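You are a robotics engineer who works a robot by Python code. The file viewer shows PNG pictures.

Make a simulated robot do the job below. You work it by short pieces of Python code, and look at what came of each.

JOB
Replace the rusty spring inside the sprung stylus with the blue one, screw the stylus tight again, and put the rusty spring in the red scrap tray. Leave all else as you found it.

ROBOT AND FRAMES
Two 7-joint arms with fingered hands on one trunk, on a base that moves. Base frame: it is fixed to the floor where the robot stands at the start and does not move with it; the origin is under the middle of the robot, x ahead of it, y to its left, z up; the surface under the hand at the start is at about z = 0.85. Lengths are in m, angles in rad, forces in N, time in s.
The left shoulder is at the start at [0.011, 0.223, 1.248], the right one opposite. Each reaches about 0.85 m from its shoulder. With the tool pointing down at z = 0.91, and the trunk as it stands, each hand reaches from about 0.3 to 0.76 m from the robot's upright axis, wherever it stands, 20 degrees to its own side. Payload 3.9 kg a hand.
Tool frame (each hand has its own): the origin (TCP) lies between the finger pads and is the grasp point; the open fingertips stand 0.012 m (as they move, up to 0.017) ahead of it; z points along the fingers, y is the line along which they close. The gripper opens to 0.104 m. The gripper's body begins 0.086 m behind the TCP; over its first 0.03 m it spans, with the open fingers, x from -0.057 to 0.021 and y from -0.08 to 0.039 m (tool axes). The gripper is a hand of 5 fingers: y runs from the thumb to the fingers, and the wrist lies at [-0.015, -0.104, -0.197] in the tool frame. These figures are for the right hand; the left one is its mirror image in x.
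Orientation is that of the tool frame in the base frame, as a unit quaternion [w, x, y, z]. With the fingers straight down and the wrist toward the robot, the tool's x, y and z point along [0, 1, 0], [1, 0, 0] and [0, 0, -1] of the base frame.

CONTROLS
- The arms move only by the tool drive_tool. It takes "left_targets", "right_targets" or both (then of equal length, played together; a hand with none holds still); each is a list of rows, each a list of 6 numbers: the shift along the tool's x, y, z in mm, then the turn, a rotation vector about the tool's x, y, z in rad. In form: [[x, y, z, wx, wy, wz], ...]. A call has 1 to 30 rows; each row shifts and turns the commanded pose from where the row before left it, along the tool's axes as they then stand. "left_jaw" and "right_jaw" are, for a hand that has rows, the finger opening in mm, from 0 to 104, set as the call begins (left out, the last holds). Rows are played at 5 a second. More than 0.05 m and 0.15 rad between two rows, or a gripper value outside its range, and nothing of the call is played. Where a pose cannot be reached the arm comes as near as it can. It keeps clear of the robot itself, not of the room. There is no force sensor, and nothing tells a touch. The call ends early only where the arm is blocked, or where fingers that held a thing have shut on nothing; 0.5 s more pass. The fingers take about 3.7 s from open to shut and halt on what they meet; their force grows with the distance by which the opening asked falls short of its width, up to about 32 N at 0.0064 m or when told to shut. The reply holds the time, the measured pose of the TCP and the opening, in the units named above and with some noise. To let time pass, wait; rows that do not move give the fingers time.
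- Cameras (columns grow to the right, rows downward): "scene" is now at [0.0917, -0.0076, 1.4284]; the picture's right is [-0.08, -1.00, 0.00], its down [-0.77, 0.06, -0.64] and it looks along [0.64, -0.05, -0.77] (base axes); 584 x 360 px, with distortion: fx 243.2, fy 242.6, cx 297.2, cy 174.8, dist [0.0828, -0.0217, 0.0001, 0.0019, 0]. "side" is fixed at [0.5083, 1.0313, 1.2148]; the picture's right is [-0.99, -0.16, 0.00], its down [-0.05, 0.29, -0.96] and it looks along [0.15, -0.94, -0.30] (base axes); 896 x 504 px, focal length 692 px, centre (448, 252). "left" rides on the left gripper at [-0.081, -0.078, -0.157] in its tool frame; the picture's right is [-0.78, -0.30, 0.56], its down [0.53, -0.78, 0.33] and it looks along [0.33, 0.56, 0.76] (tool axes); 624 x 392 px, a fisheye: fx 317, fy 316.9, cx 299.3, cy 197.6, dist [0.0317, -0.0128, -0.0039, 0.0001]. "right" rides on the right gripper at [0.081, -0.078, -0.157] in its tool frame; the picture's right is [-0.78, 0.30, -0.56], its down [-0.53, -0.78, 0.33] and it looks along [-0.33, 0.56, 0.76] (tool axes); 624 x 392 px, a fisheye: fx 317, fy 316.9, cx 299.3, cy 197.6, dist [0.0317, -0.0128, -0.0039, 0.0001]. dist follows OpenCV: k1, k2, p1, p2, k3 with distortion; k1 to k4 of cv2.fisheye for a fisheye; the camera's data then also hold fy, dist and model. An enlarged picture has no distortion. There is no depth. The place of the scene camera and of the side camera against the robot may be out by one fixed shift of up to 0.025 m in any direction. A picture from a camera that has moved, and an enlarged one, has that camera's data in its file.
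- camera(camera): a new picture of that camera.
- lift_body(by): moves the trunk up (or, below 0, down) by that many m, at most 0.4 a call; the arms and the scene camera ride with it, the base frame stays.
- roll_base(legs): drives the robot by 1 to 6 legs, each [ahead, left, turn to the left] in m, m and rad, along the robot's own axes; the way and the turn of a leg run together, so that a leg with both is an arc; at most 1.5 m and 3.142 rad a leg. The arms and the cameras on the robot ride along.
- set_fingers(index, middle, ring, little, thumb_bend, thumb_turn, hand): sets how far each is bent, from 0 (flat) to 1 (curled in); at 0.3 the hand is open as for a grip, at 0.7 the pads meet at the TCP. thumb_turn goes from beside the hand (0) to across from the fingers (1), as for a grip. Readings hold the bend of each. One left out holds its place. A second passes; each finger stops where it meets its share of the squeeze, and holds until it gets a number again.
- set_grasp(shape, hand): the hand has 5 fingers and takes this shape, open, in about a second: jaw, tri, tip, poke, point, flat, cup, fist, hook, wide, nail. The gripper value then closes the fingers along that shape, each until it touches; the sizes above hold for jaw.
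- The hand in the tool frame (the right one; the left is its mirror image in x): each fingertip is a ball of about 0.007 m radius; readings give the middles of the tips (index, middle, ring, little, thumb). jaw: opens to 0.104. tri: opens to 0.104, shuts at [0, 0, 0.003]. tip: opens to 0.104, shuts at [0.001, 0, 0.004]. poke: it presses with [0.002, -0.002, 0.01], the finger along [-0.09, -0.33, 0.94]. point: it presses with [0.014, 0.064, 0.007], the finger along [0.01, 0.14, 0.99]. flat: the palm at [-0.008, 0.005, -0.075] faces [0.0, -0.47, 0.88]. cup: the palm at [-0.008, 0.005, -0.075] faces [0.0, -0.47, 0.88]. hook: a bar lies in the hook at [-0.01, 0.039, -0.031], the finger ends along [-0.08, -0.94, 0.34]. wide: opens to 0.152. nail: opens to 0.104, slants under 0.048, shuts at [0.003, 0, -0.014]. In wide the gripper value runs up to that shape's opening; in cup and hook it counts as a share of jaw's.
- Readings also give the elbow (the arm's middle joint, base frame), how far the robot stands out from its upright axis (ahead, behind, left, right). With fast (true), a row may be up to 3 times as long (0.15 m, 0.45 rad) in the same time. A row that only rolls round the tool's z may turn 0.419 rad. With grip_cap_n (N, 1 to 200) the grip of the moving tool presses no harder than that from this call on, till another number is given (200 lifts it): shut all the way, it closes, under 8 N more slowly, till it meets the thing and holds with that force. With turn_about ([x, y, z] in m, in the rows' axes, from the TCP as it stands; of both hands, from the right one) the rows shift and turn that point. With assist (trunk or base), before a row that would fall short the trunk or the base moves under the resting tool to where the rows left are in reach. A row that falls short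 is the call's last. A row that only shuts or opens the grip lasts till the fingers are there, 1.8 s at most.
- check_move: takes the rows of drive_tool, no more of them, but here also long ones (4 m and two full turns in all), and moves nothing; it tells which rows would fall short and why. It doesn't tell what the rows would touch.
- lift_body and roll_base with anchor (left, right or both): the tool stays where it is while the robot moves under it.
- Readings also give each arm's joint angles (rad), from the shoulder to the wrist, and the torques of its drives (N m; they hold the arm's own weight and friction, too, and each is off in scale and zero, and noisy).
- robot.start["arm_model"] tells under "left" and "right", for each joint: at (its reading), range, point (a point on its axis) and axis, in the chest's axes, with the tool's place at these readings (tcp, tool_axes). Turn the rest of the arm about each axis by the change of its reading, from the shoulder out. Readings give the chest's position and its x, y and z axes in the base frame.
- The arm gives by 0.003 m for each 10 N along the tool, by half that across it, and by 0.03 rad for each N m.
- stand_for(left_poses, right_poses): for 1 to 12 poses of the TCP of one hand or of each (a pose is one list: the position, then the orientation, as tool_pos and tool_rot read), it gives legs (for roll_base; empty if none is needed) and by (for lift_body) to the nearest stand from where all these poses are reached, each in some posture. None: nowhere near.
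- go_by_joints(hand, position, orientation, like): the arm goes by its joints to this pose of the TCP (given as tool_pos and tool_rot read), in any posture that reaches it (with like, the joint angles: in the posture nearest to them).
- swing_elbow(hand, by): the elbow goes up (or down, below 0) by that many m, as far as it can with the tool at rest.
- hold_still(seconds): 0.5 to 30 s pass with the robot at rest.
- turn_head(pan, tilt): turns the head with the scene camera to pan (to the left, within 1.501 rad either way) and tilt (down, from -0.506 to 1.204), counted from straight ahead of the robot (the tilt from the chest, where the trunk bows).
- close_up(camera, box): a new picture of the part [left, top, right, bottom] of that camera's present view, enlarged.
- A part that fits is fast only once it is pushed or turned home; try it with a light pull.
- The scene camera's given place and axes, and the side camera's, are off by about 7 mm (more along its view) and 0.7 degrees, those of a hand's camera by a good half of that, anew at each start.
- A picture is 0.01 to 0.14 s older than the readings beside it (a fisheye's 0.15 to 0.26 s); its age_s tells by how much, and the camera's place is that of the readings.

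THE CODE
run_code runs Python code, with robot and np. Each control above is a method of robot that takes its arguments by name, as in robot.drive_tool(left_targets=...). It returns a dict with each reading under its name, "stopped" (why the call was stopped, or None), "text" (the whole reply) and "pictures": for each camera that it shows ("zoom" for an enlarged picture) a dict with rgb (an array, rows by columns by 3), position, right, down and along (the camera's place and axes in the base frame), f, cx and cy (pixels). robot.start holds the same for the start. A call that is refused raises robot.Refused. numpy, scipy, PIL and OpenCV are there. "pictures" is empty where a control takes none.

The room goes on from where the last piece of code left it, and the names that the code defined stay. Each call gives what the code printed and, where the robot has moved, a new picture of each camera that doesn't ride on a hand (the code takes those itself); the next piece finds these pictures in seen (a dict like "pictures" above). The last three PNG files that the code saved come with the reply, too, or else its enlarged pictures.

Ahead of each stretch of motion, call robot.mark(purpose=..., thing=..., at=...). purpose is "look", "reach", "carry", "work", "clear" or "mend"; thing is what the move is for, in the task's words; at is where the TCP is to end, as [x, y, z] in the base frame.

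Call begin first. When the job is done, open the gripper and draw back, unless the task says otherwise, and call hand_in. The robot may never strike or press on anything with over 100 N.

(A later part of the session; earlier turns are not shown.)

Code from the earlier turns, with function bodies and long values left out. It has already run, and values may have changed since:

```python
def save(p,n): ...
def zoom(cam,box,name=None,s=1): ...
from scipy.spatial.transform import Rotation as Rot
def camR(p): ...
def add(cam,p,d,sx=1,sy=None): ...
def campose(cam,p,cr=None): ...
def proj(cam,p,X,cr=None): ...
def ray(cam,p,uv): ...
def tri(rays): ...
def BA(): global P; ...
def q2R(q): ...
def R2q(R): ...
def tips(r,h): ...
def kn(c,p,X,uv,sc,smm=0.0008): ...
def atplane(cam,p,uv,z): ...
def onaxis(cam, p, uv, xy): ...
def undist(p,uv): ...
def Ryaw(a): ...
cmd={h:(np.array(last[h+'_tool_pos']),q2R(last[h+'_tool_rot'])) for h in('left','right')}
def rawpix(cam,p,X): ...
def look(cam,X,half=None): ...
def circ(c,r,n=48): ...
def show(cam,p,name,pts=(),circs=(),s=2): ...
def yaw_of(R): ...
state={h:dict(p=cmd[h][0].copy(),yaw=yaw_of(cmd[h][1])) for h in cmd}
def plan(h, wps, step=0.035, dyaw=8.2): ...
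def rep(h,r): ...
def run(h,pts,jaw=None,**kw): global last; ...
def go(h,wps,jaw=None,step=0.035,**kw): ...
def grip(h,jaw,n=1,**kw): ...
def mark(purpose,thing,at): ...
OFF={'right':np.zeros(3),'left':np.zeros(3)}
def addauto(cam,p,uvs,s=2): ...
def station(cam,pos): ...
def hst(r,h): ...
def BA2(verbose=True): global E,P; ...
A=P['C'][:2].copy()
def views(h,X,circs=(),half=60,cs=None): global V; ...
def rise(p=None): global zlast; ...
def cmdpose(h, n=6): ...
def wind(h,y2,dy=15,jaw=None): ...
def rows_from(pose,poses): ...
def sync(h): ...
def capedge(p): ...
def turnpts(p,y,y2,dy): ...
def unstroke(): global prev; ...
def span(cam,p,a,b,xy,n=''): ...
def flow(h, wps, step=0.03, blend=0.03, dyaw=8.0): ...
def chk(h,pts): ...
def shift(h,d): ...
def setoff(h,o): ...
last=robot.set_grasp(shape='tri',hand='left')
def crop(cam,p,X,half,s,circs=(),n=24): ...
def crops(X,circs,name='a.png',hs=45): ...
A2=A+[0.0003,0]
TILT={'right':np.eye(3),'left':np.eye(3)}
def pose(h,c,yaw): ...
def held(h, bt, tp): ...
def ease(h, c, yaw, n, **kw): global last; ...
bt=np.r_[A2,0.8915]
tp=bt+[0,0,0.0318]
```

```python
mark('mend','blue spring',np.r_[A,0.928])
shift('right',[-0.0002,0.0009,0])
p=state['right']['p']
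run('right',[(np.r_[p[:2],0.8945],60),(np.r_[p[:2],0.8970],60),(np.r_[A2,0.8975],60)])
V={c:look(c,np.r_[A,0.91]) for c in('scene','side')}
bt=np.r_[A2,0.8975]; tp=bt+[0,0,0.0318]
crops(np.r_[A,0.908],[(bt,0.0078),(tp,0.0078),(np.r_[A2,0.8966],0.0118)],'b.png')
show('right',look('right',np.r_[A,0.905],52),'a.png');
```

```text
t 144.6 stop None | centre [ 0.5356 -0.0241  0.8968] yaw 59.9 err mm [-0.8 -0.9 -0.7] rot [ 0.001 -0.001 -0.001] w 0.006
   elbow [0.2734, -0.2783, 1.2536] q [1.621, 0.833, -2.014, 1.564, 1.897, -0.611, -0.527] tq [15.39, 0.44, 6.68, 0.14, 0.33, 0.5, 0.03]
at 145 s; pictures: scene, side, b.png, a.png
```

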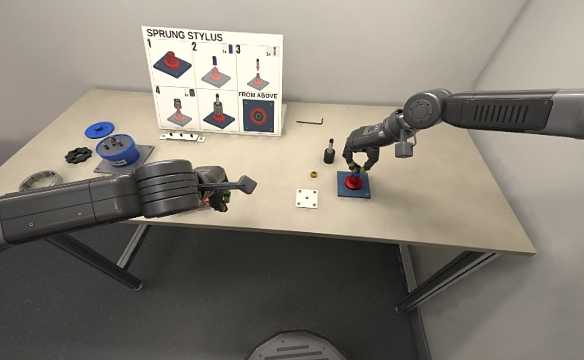

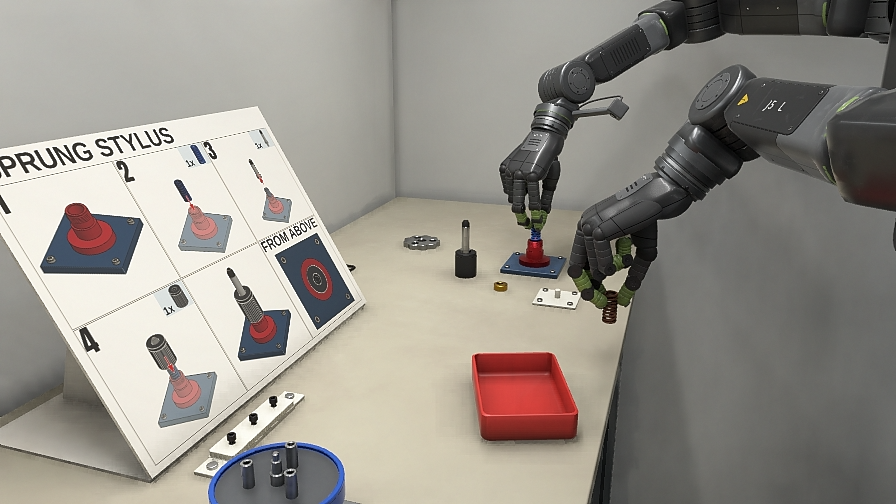

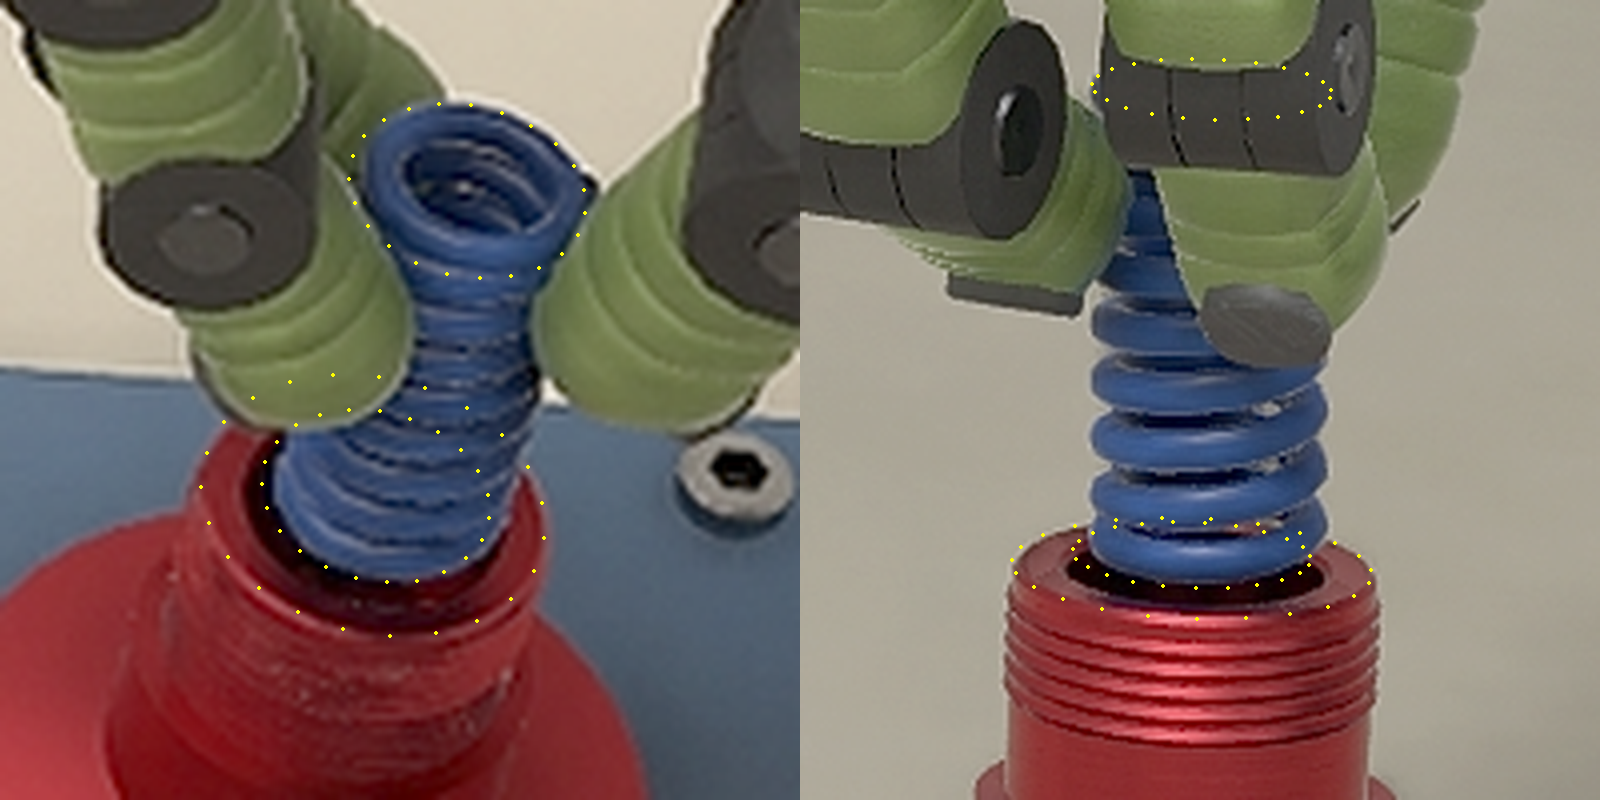

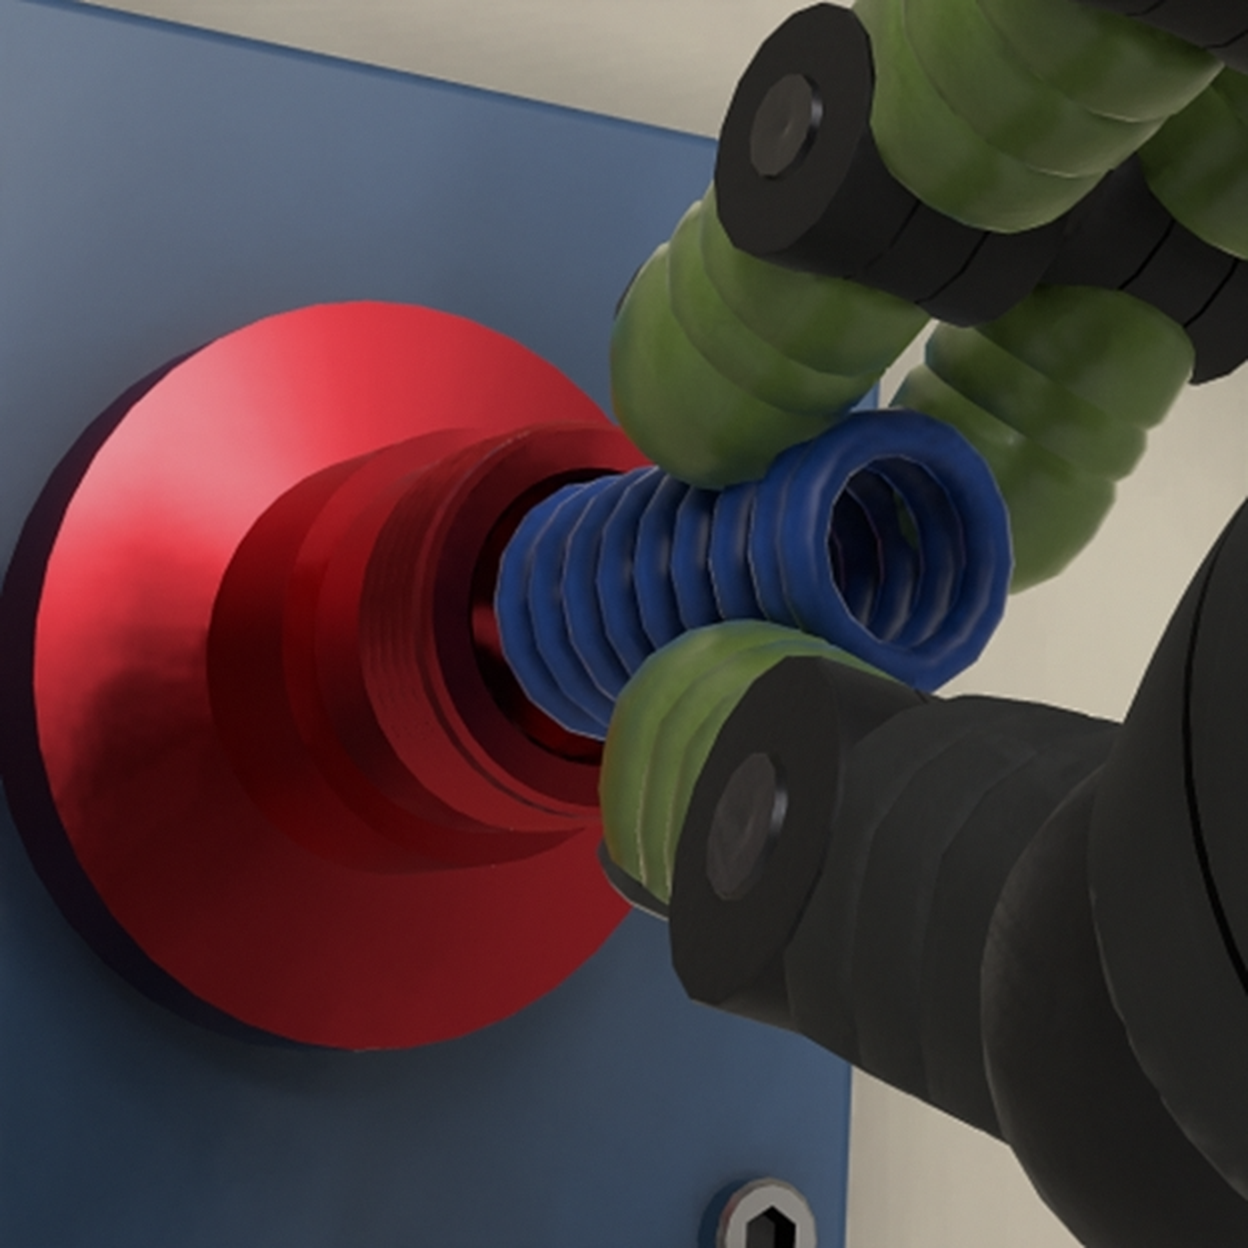

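```python
mark('carry','blue spring',np.r_[A,0.912])
shift('right',[-0.0007,-0.0002,0])
run('right',[(np.r_[A2,0.8970],60),(np.r_[A2,0.8960],60)])
V={c:look(c,np.r_[A,0.91]) for c in('scene','side')}
bt=np.r_[A2,0.8960]; tp=bt+[0,0,0.0318]
crops(np.r_[A,0.908],[(bt,0.0078),(tp,0.0078),(np.r_[A2,0.8966],0.0118)],'b.png')
```

```text
t 145.1 stop None | centre [ 0.5365 -0.0242  0.8951] yaw 59.9 err mm [ 0.1 -1.  -0.9] rot [ 0.001 -0.001 -0.001] w 0.006
   elbow [0.2774, -0.2727, 1.2503] q [1.616, 0.831, -2.012, 1.559, 1.901, -0.613, -0.532] tq [14.82, -0.17, 6.51, -0.39, 0.26, 0.69, 0.03]
at 145 s; pictures: scene, side, b.png
```

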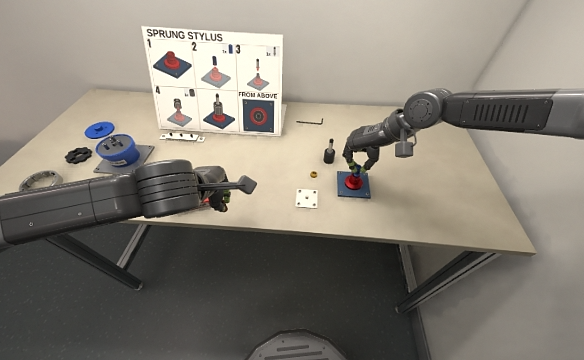

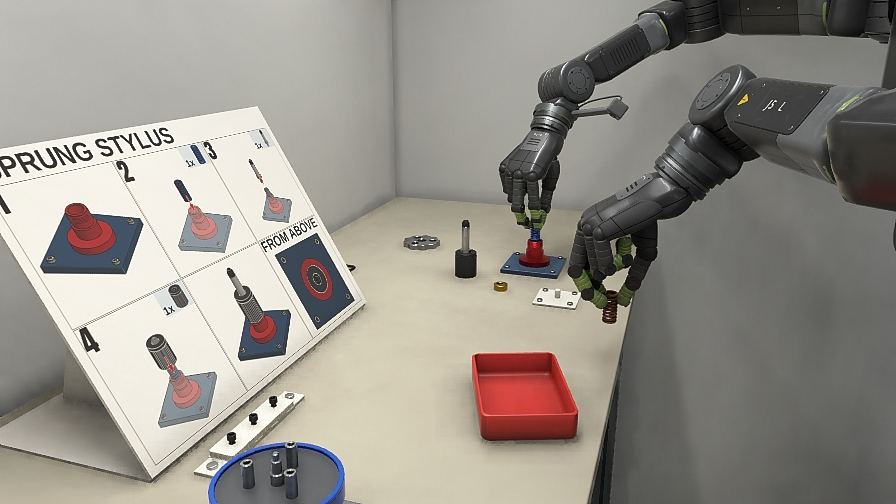

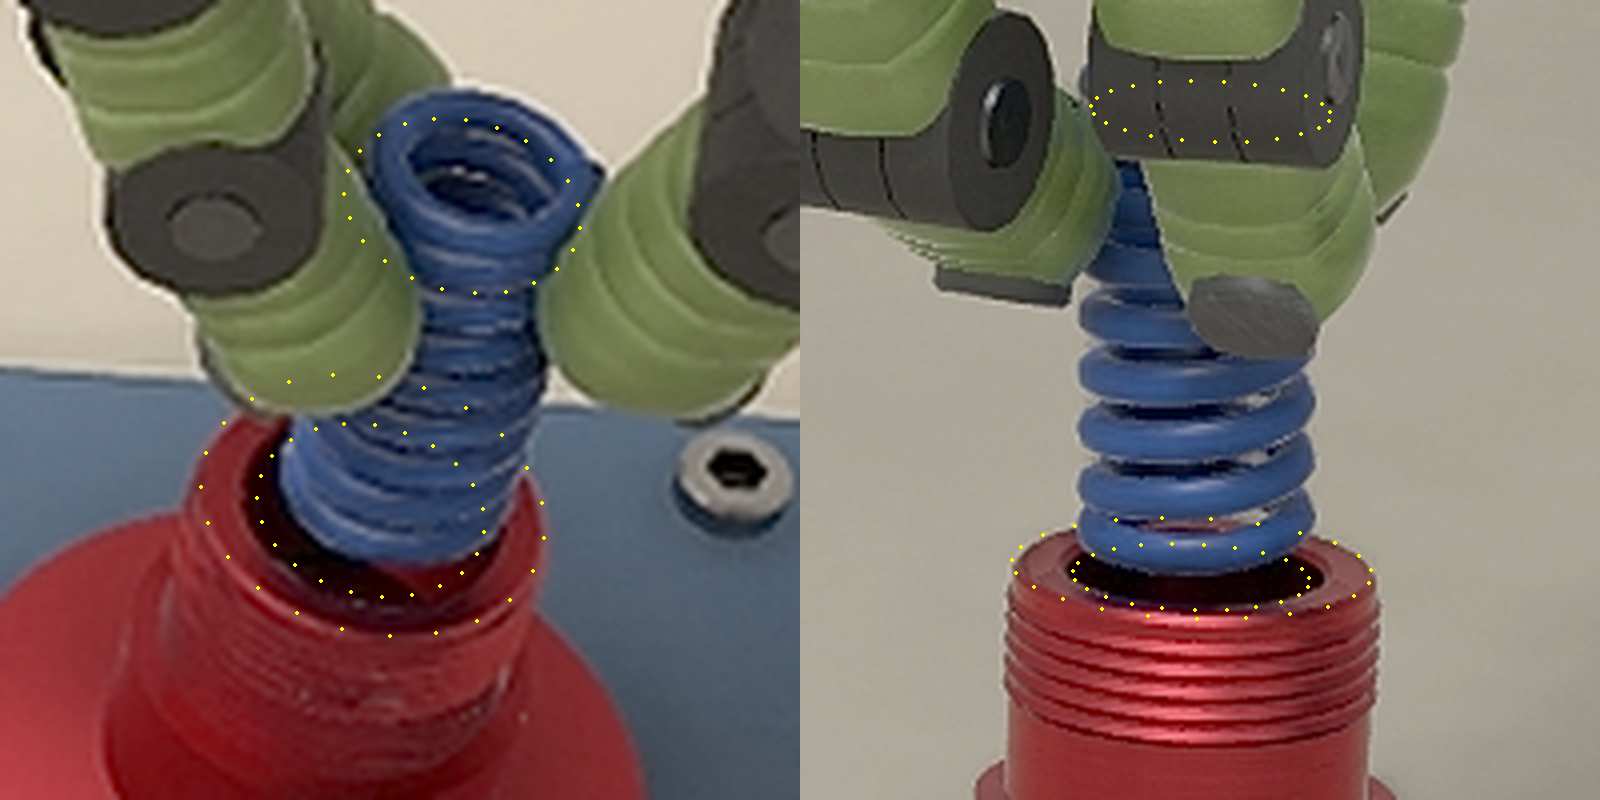

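```python
V={c:look(c,np.r_[A,0.91]) for c in('scene','side')}
bt=np.r_[A2+[-0.0001,-0.0013],0.8980]; tp=bt+[0.0007,0.0001,0.0318]
crops(np.r_[A,0.908],[(bt,0.0078),(tp,0.0078),(np.r_[A2,0.8966],0.0118)],'b.png')
print(cmdpose('right'),cmd['right'][0])
```

```text
[ 0.537  -0.022   0.9251] [ 0.5368 -0.0211  0.9265]
at 145 s; pictures: scene, side, b.png
```

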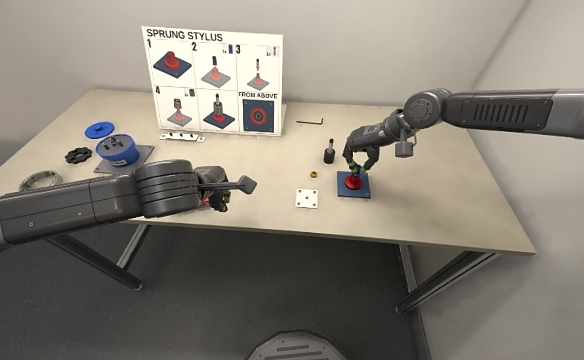

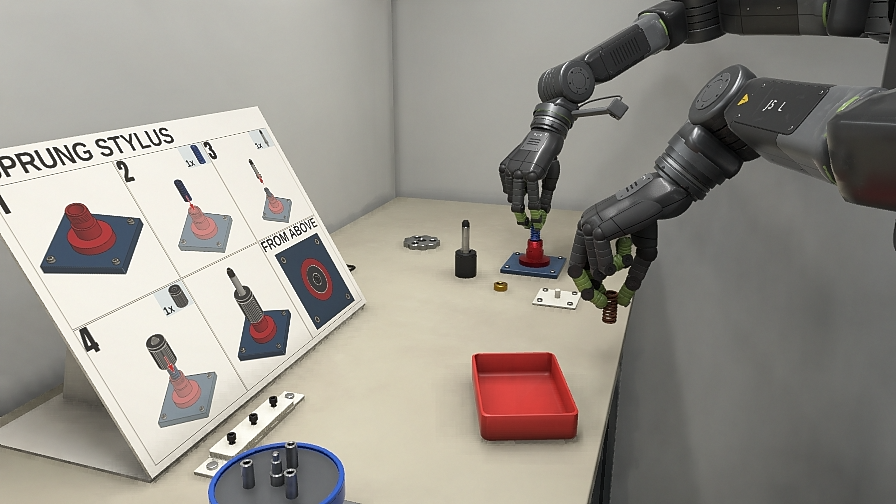

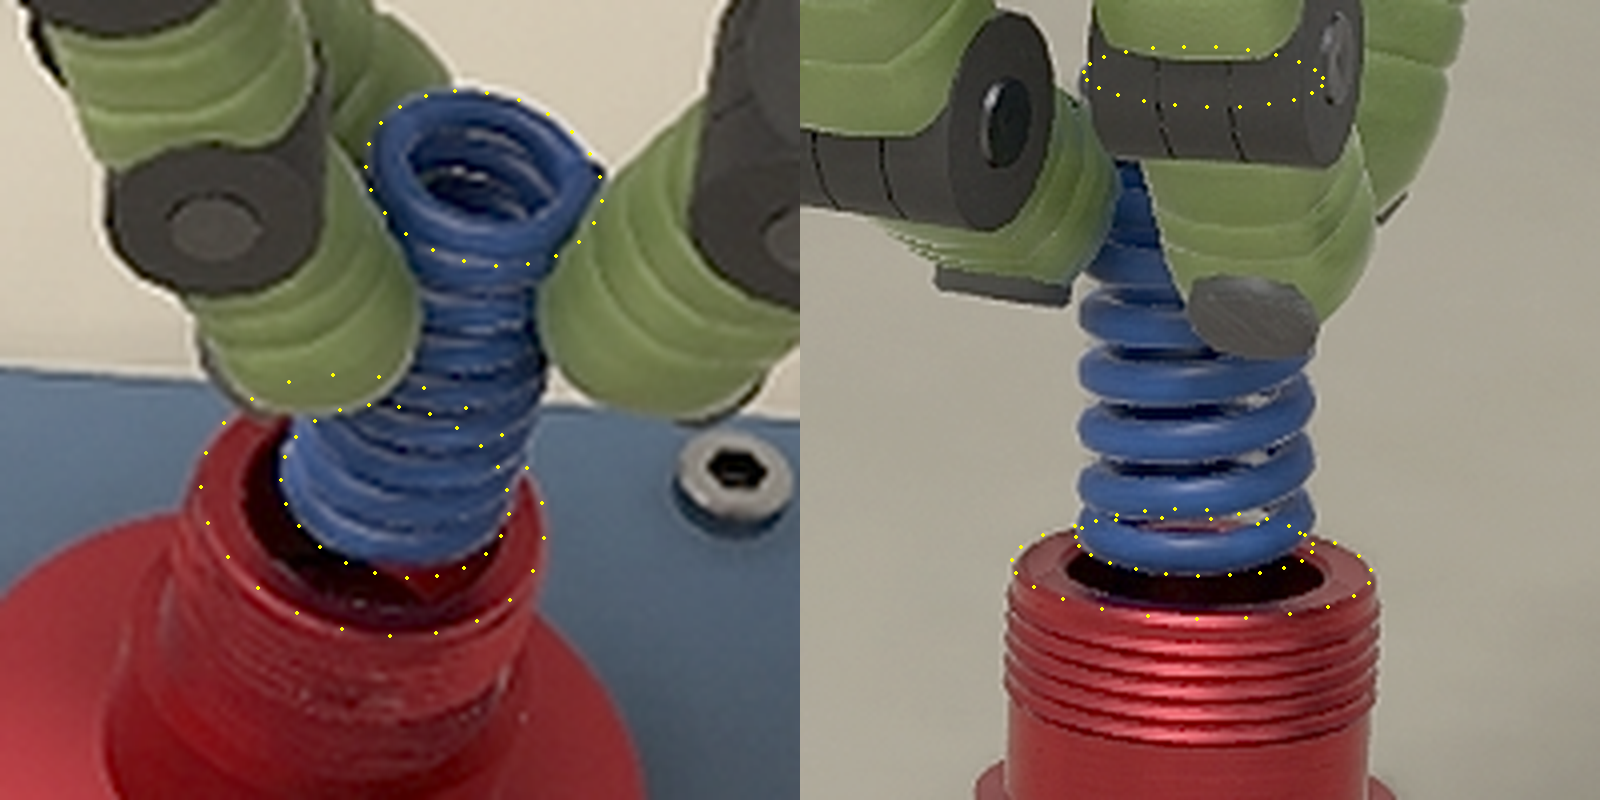

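```python
shift('right',[0,-0.0008,0.002])
run('right',[(np.r_[A2,0.8978],60),(np.r_[A2,0.8970],60),(np.r_[A2,0.8962],60),(np.r_[A2,0.8954],60),(np.r_[A2,0.8950],60)])
V={c:look(c,np.r_[A,0.91]) for c in('scene','side')}
bt=np.r_[A2,0.8950]; tp=bt+[0,0,0.0318]
crops(np.r_[A,0.908],[(bt,0.0078),(tp,0.0078),(np.r_[A2,0.8966],0.0118)],'b.png')
```

```text
t 146.6 stop None | centre [ 0.5372 -0.0225  0.8942] yaw 59.8 err mm [ 0.7  0.7 -0.8] rot [ 0.003 -0.001 -0.003] w 0.0061
   elbow [0.278, -0.2749, 1.2484] q [1.613, 0.826, -2.011, 1.555, 1.897, -0.607, -0.529] tq [13.82, 0.16, 5.27, -0.62, -0.02, 0.46, -0.01]
at 147 s; pictures: scene, side, b.png
```

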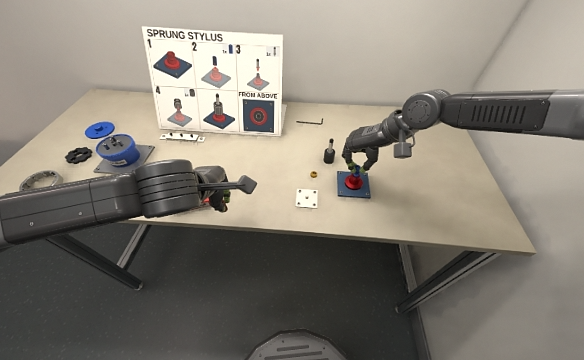

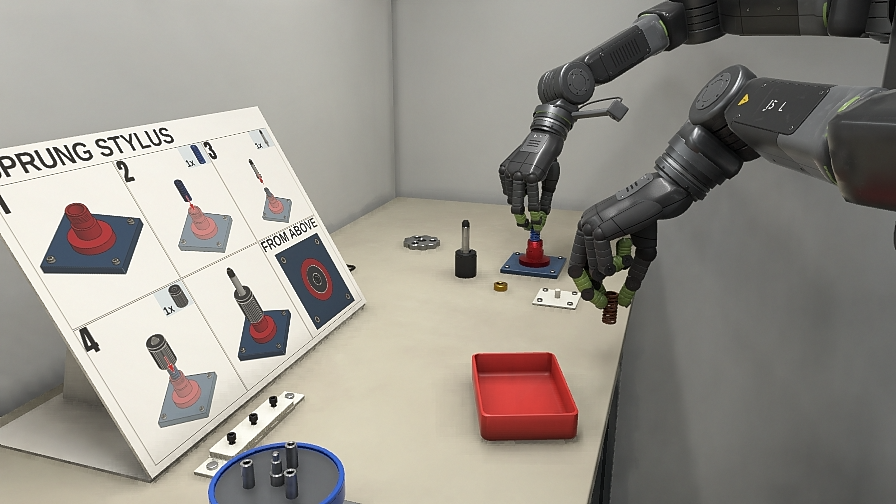

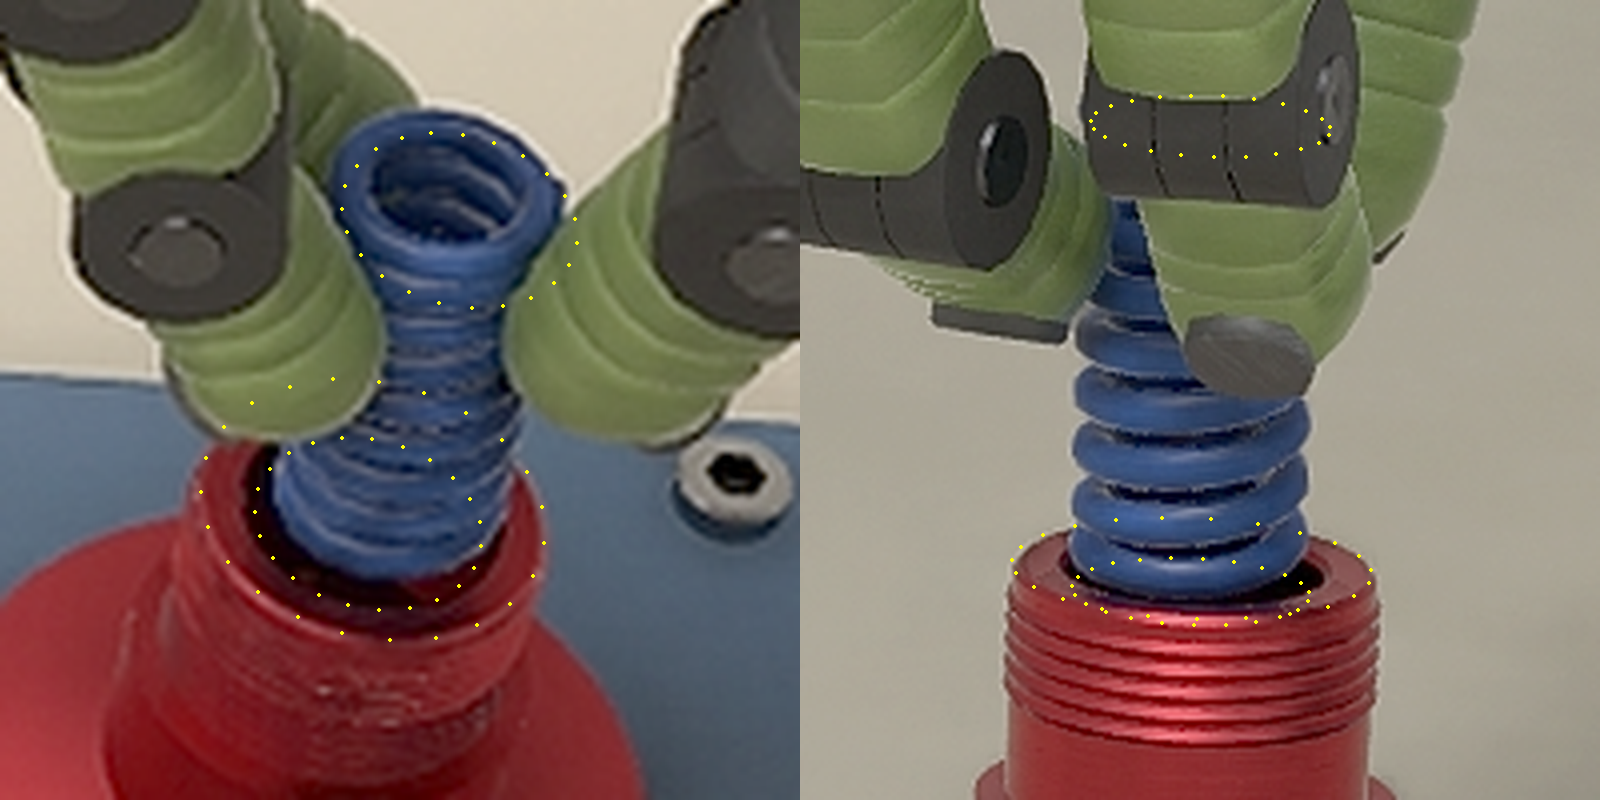

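```python
mark('mend','blue spring',np.r_[A,0.929])
run('right',[(np.r_[A2,0.8970],60),(np.r_[A2,0.8990],60),(np.r_[A2,0.8990],60)])
def foot(z,d=(0,0),dt=(0,0),new=True):
    global V
    if new: V={c:look(c,np.r_[A,0.91]) for c in('scene','side')}
    bt=np.r_[A2+np.array(d)/1000,z]; tp=np.r_[A2+np.array(dt)/1000,z+0.0318]
    crops(np.r_[A,0.908],[(bt,0.0078),(tp,0.0078),(np.r_[A2,0.8966],0.0118)],'b.png')
foot(0.899)
show('right',look('right',np.r_[A,0.905],52),'a.png');
```

```text
t 147.4 stop None | centre [ 0.5358 -0.0244  0.8952] yaw 59.9 err mm [-0.7 -1.2 -3.8] rot [ 0.003 -0.001 -0.001] w 0.0061
   elbow [0.2764, -0.2764, 1.2501] q [1.618, 0.831, -2.011, 1.564, 1.892, -0.611, -0.524] tq [15.62, 0.66, 6.74, 0.3, 0.35, 0.56, -0.01]
at 147 s; pictures: scene, side, b.png, a.png
```

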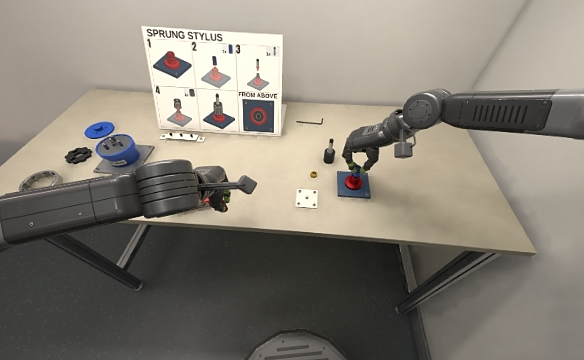

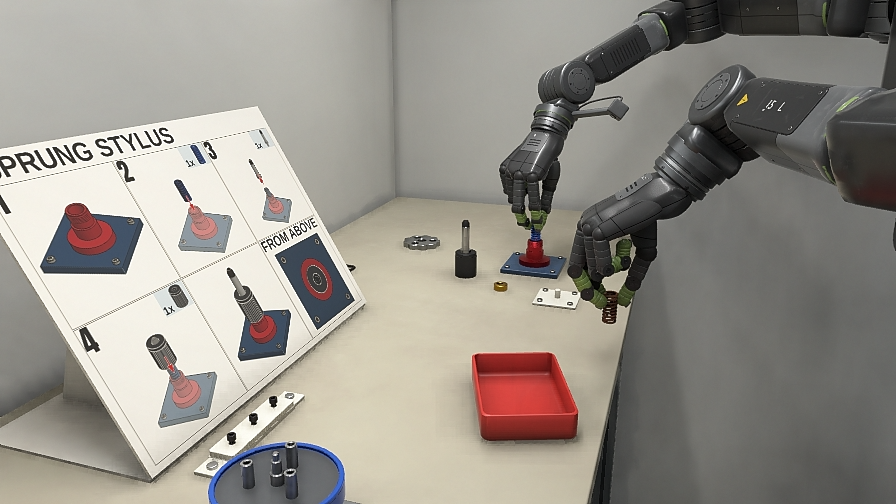

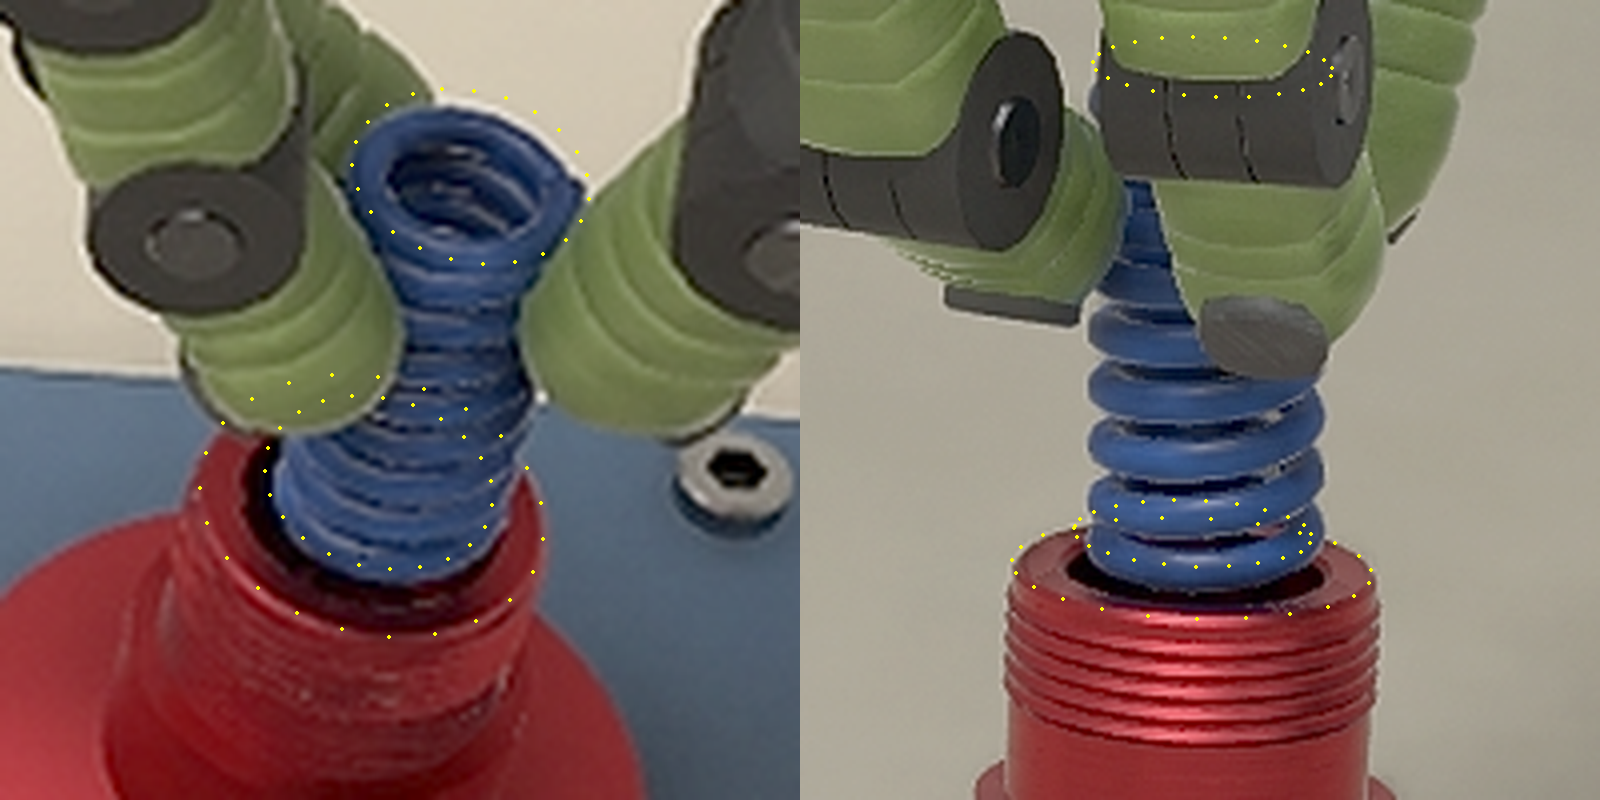

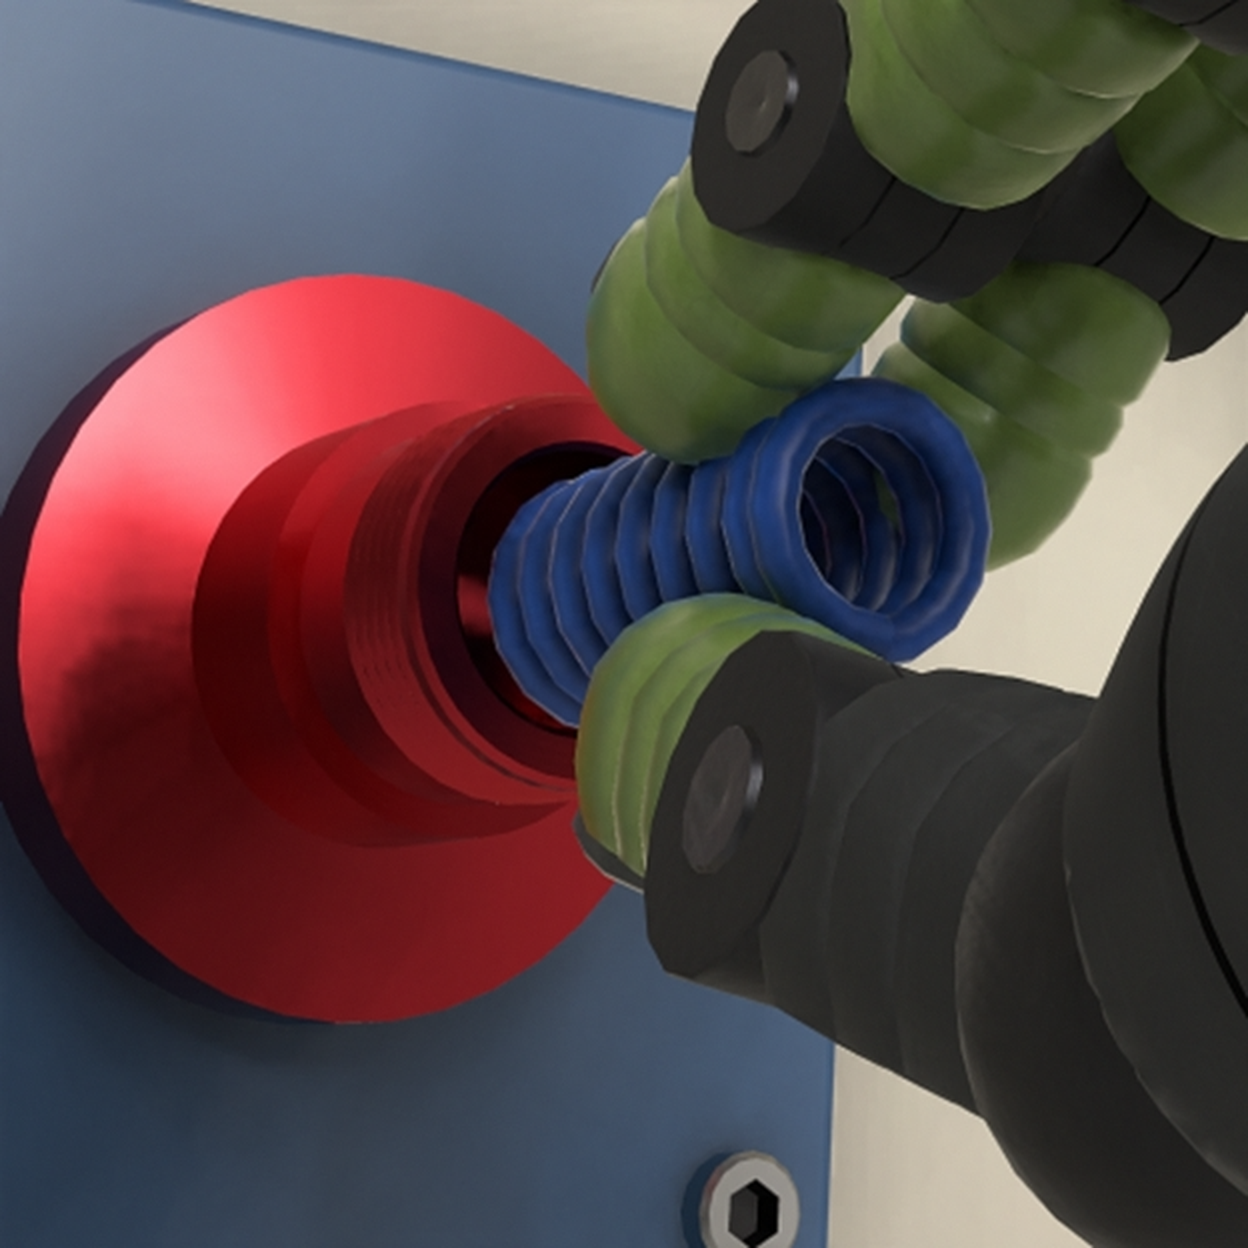

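```python
def settle(h='right',t=0.6):
    global last
    last=robot.hold_still(seconds=t); rep(h,last)
settle()
foot(0.899)
show('right',look('right',np.r_[A,0.905],52),'a.png');
```

```text
t 148.0 stop None | centre [ 0.5357 -0.0242  0.8957] yaw 59.9 err mm [-0.8 -1.  -3.3] rot [ 0.003 -0.001 -0.001] w 0.0061
   elbow [0.2766, -0.2772, 1.2489] q [1.618, 0.833, -2.011, 1.564, 1.894, -0.613, -0.524] tq [15.42, 0.13, 6.52, 0.01, 0.25, 0.63, 0.09]
at 148 s; pictures: scene, side, b.png, a.png
```

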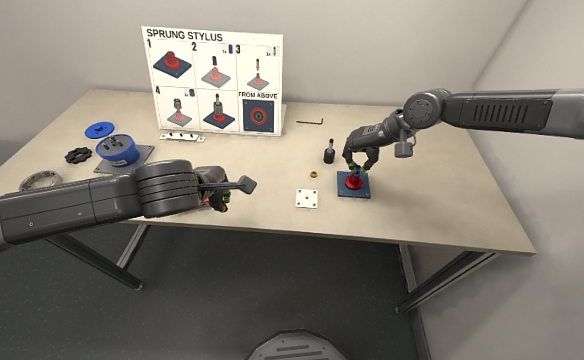

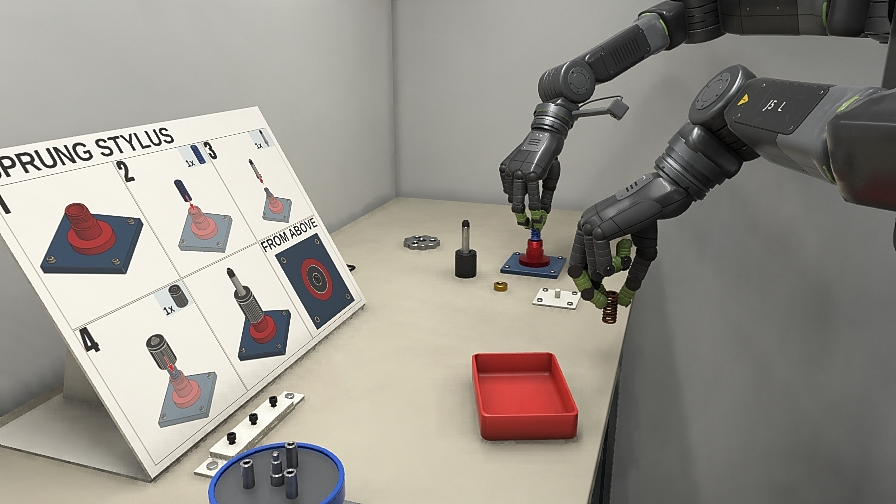

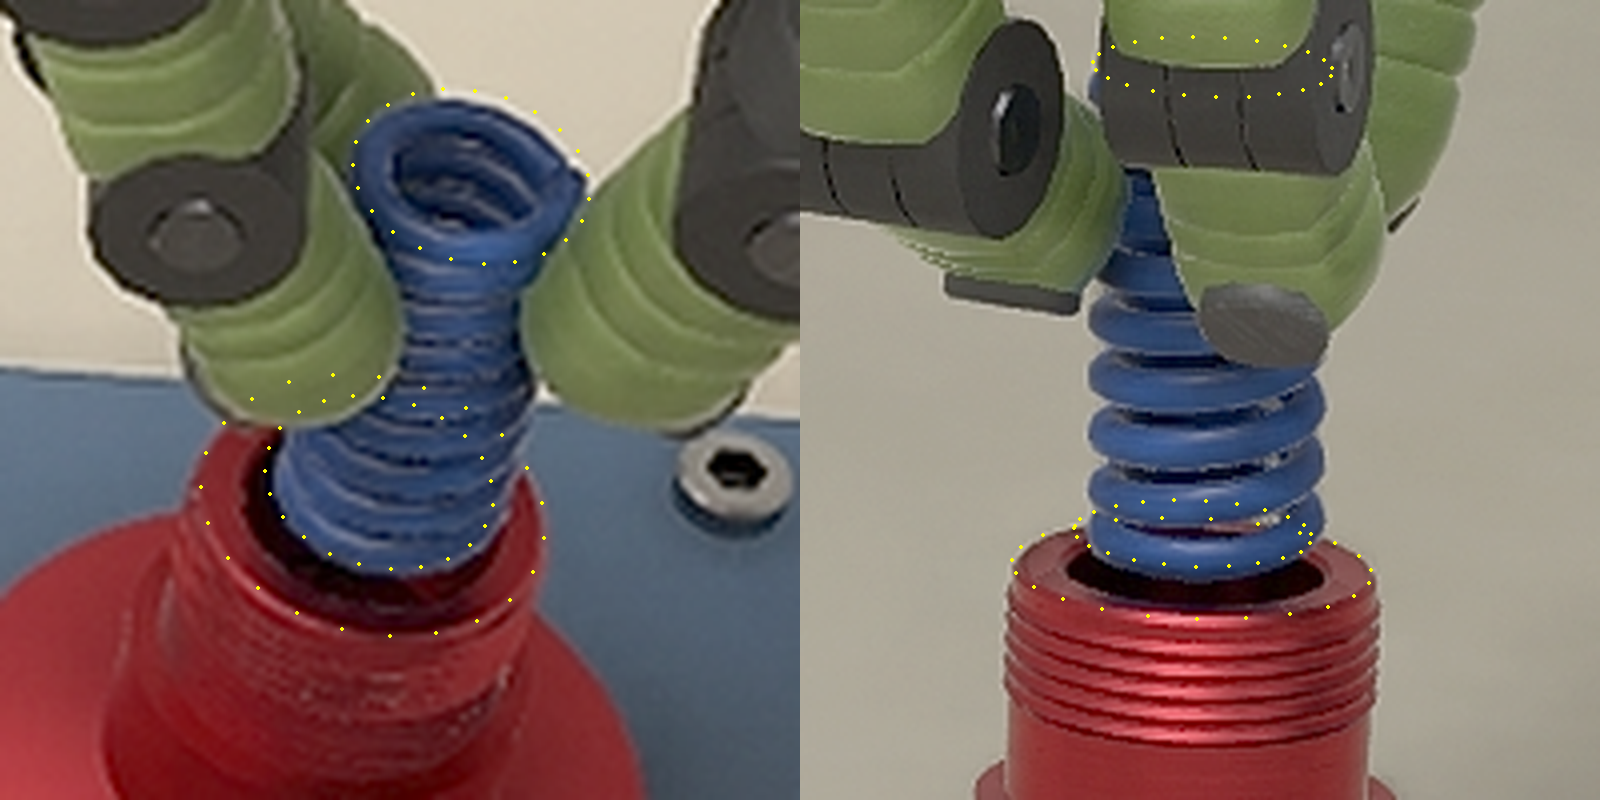

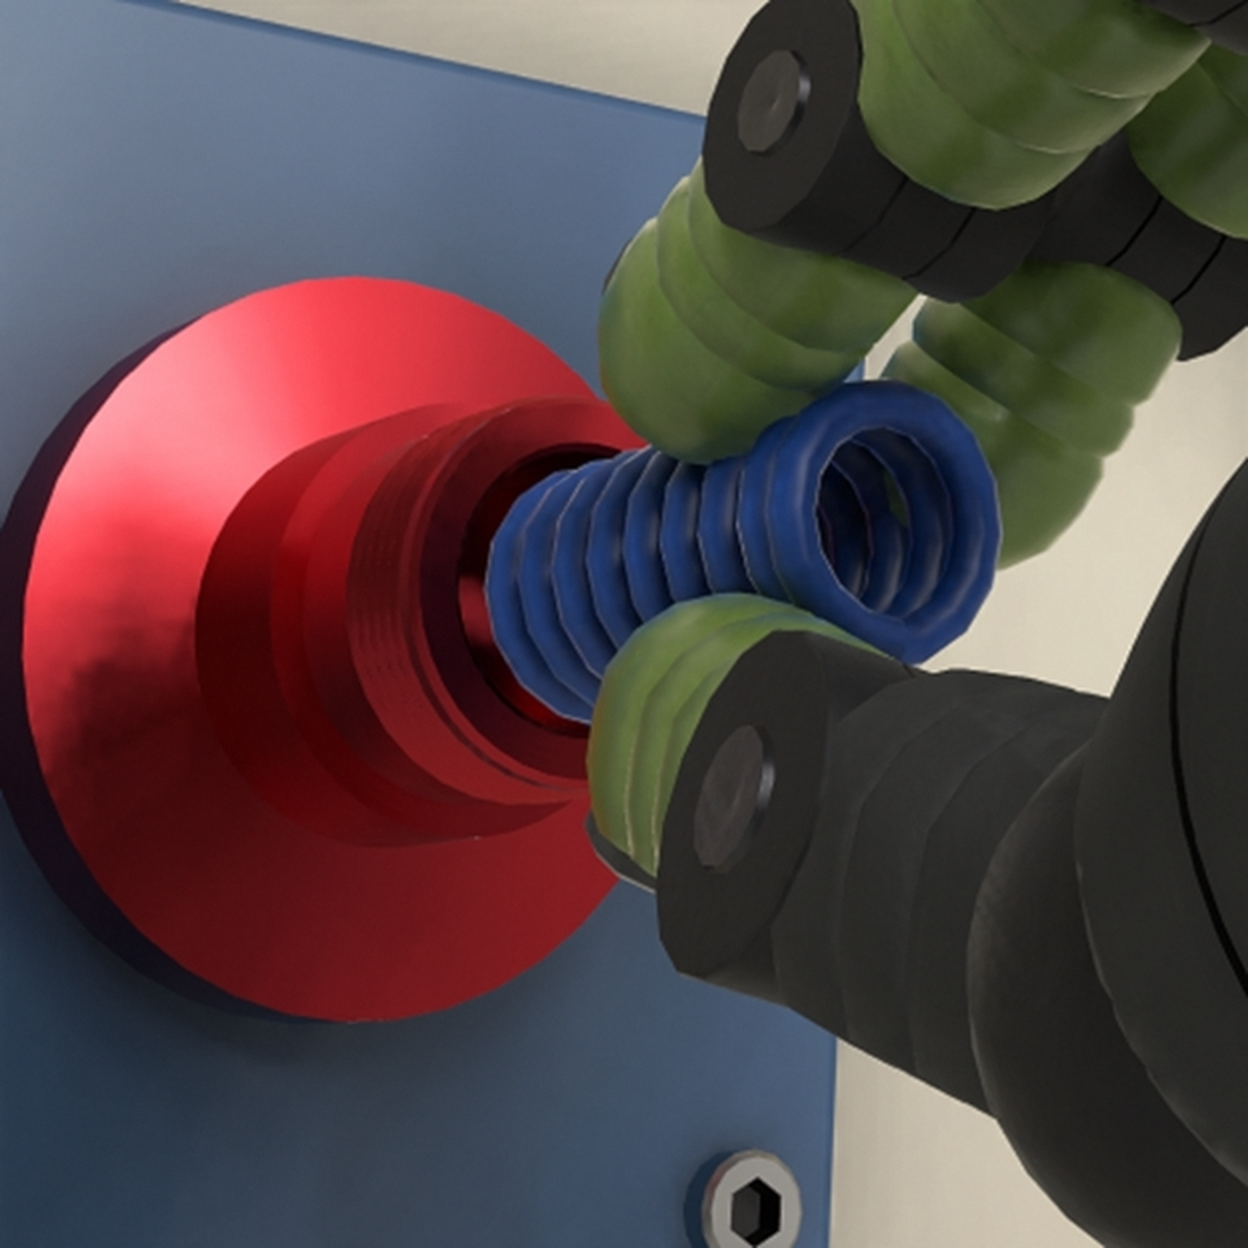

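```python
shift('right',[0,0,-0.001])
run('right',[(np.r_[A2,z],60) for z in (0.9005,0.9025,0.9020,0.9008,0.8998,0.8993,0.8993,0.8993)])
foot(0.8993)
```

```text
t 149.7 stop None | centre [ 0.5374 -0.0232  0.8967] yaw 59.9 err mm [ 0.9  0.  -2.6] rot [ 0.003 -0.001 -0.001] w 0.0061
   elbow [0.2764, -0.2737, 1.2509] q [1.618, 0.831, -2.007, 1.566, 1.888, -0.614, -0.518] tq [14.98, -0.14, 6.39, 0.09, 0.21, 0.66, 0.1]
at 150 s; pictures: scene, side, b.png
```

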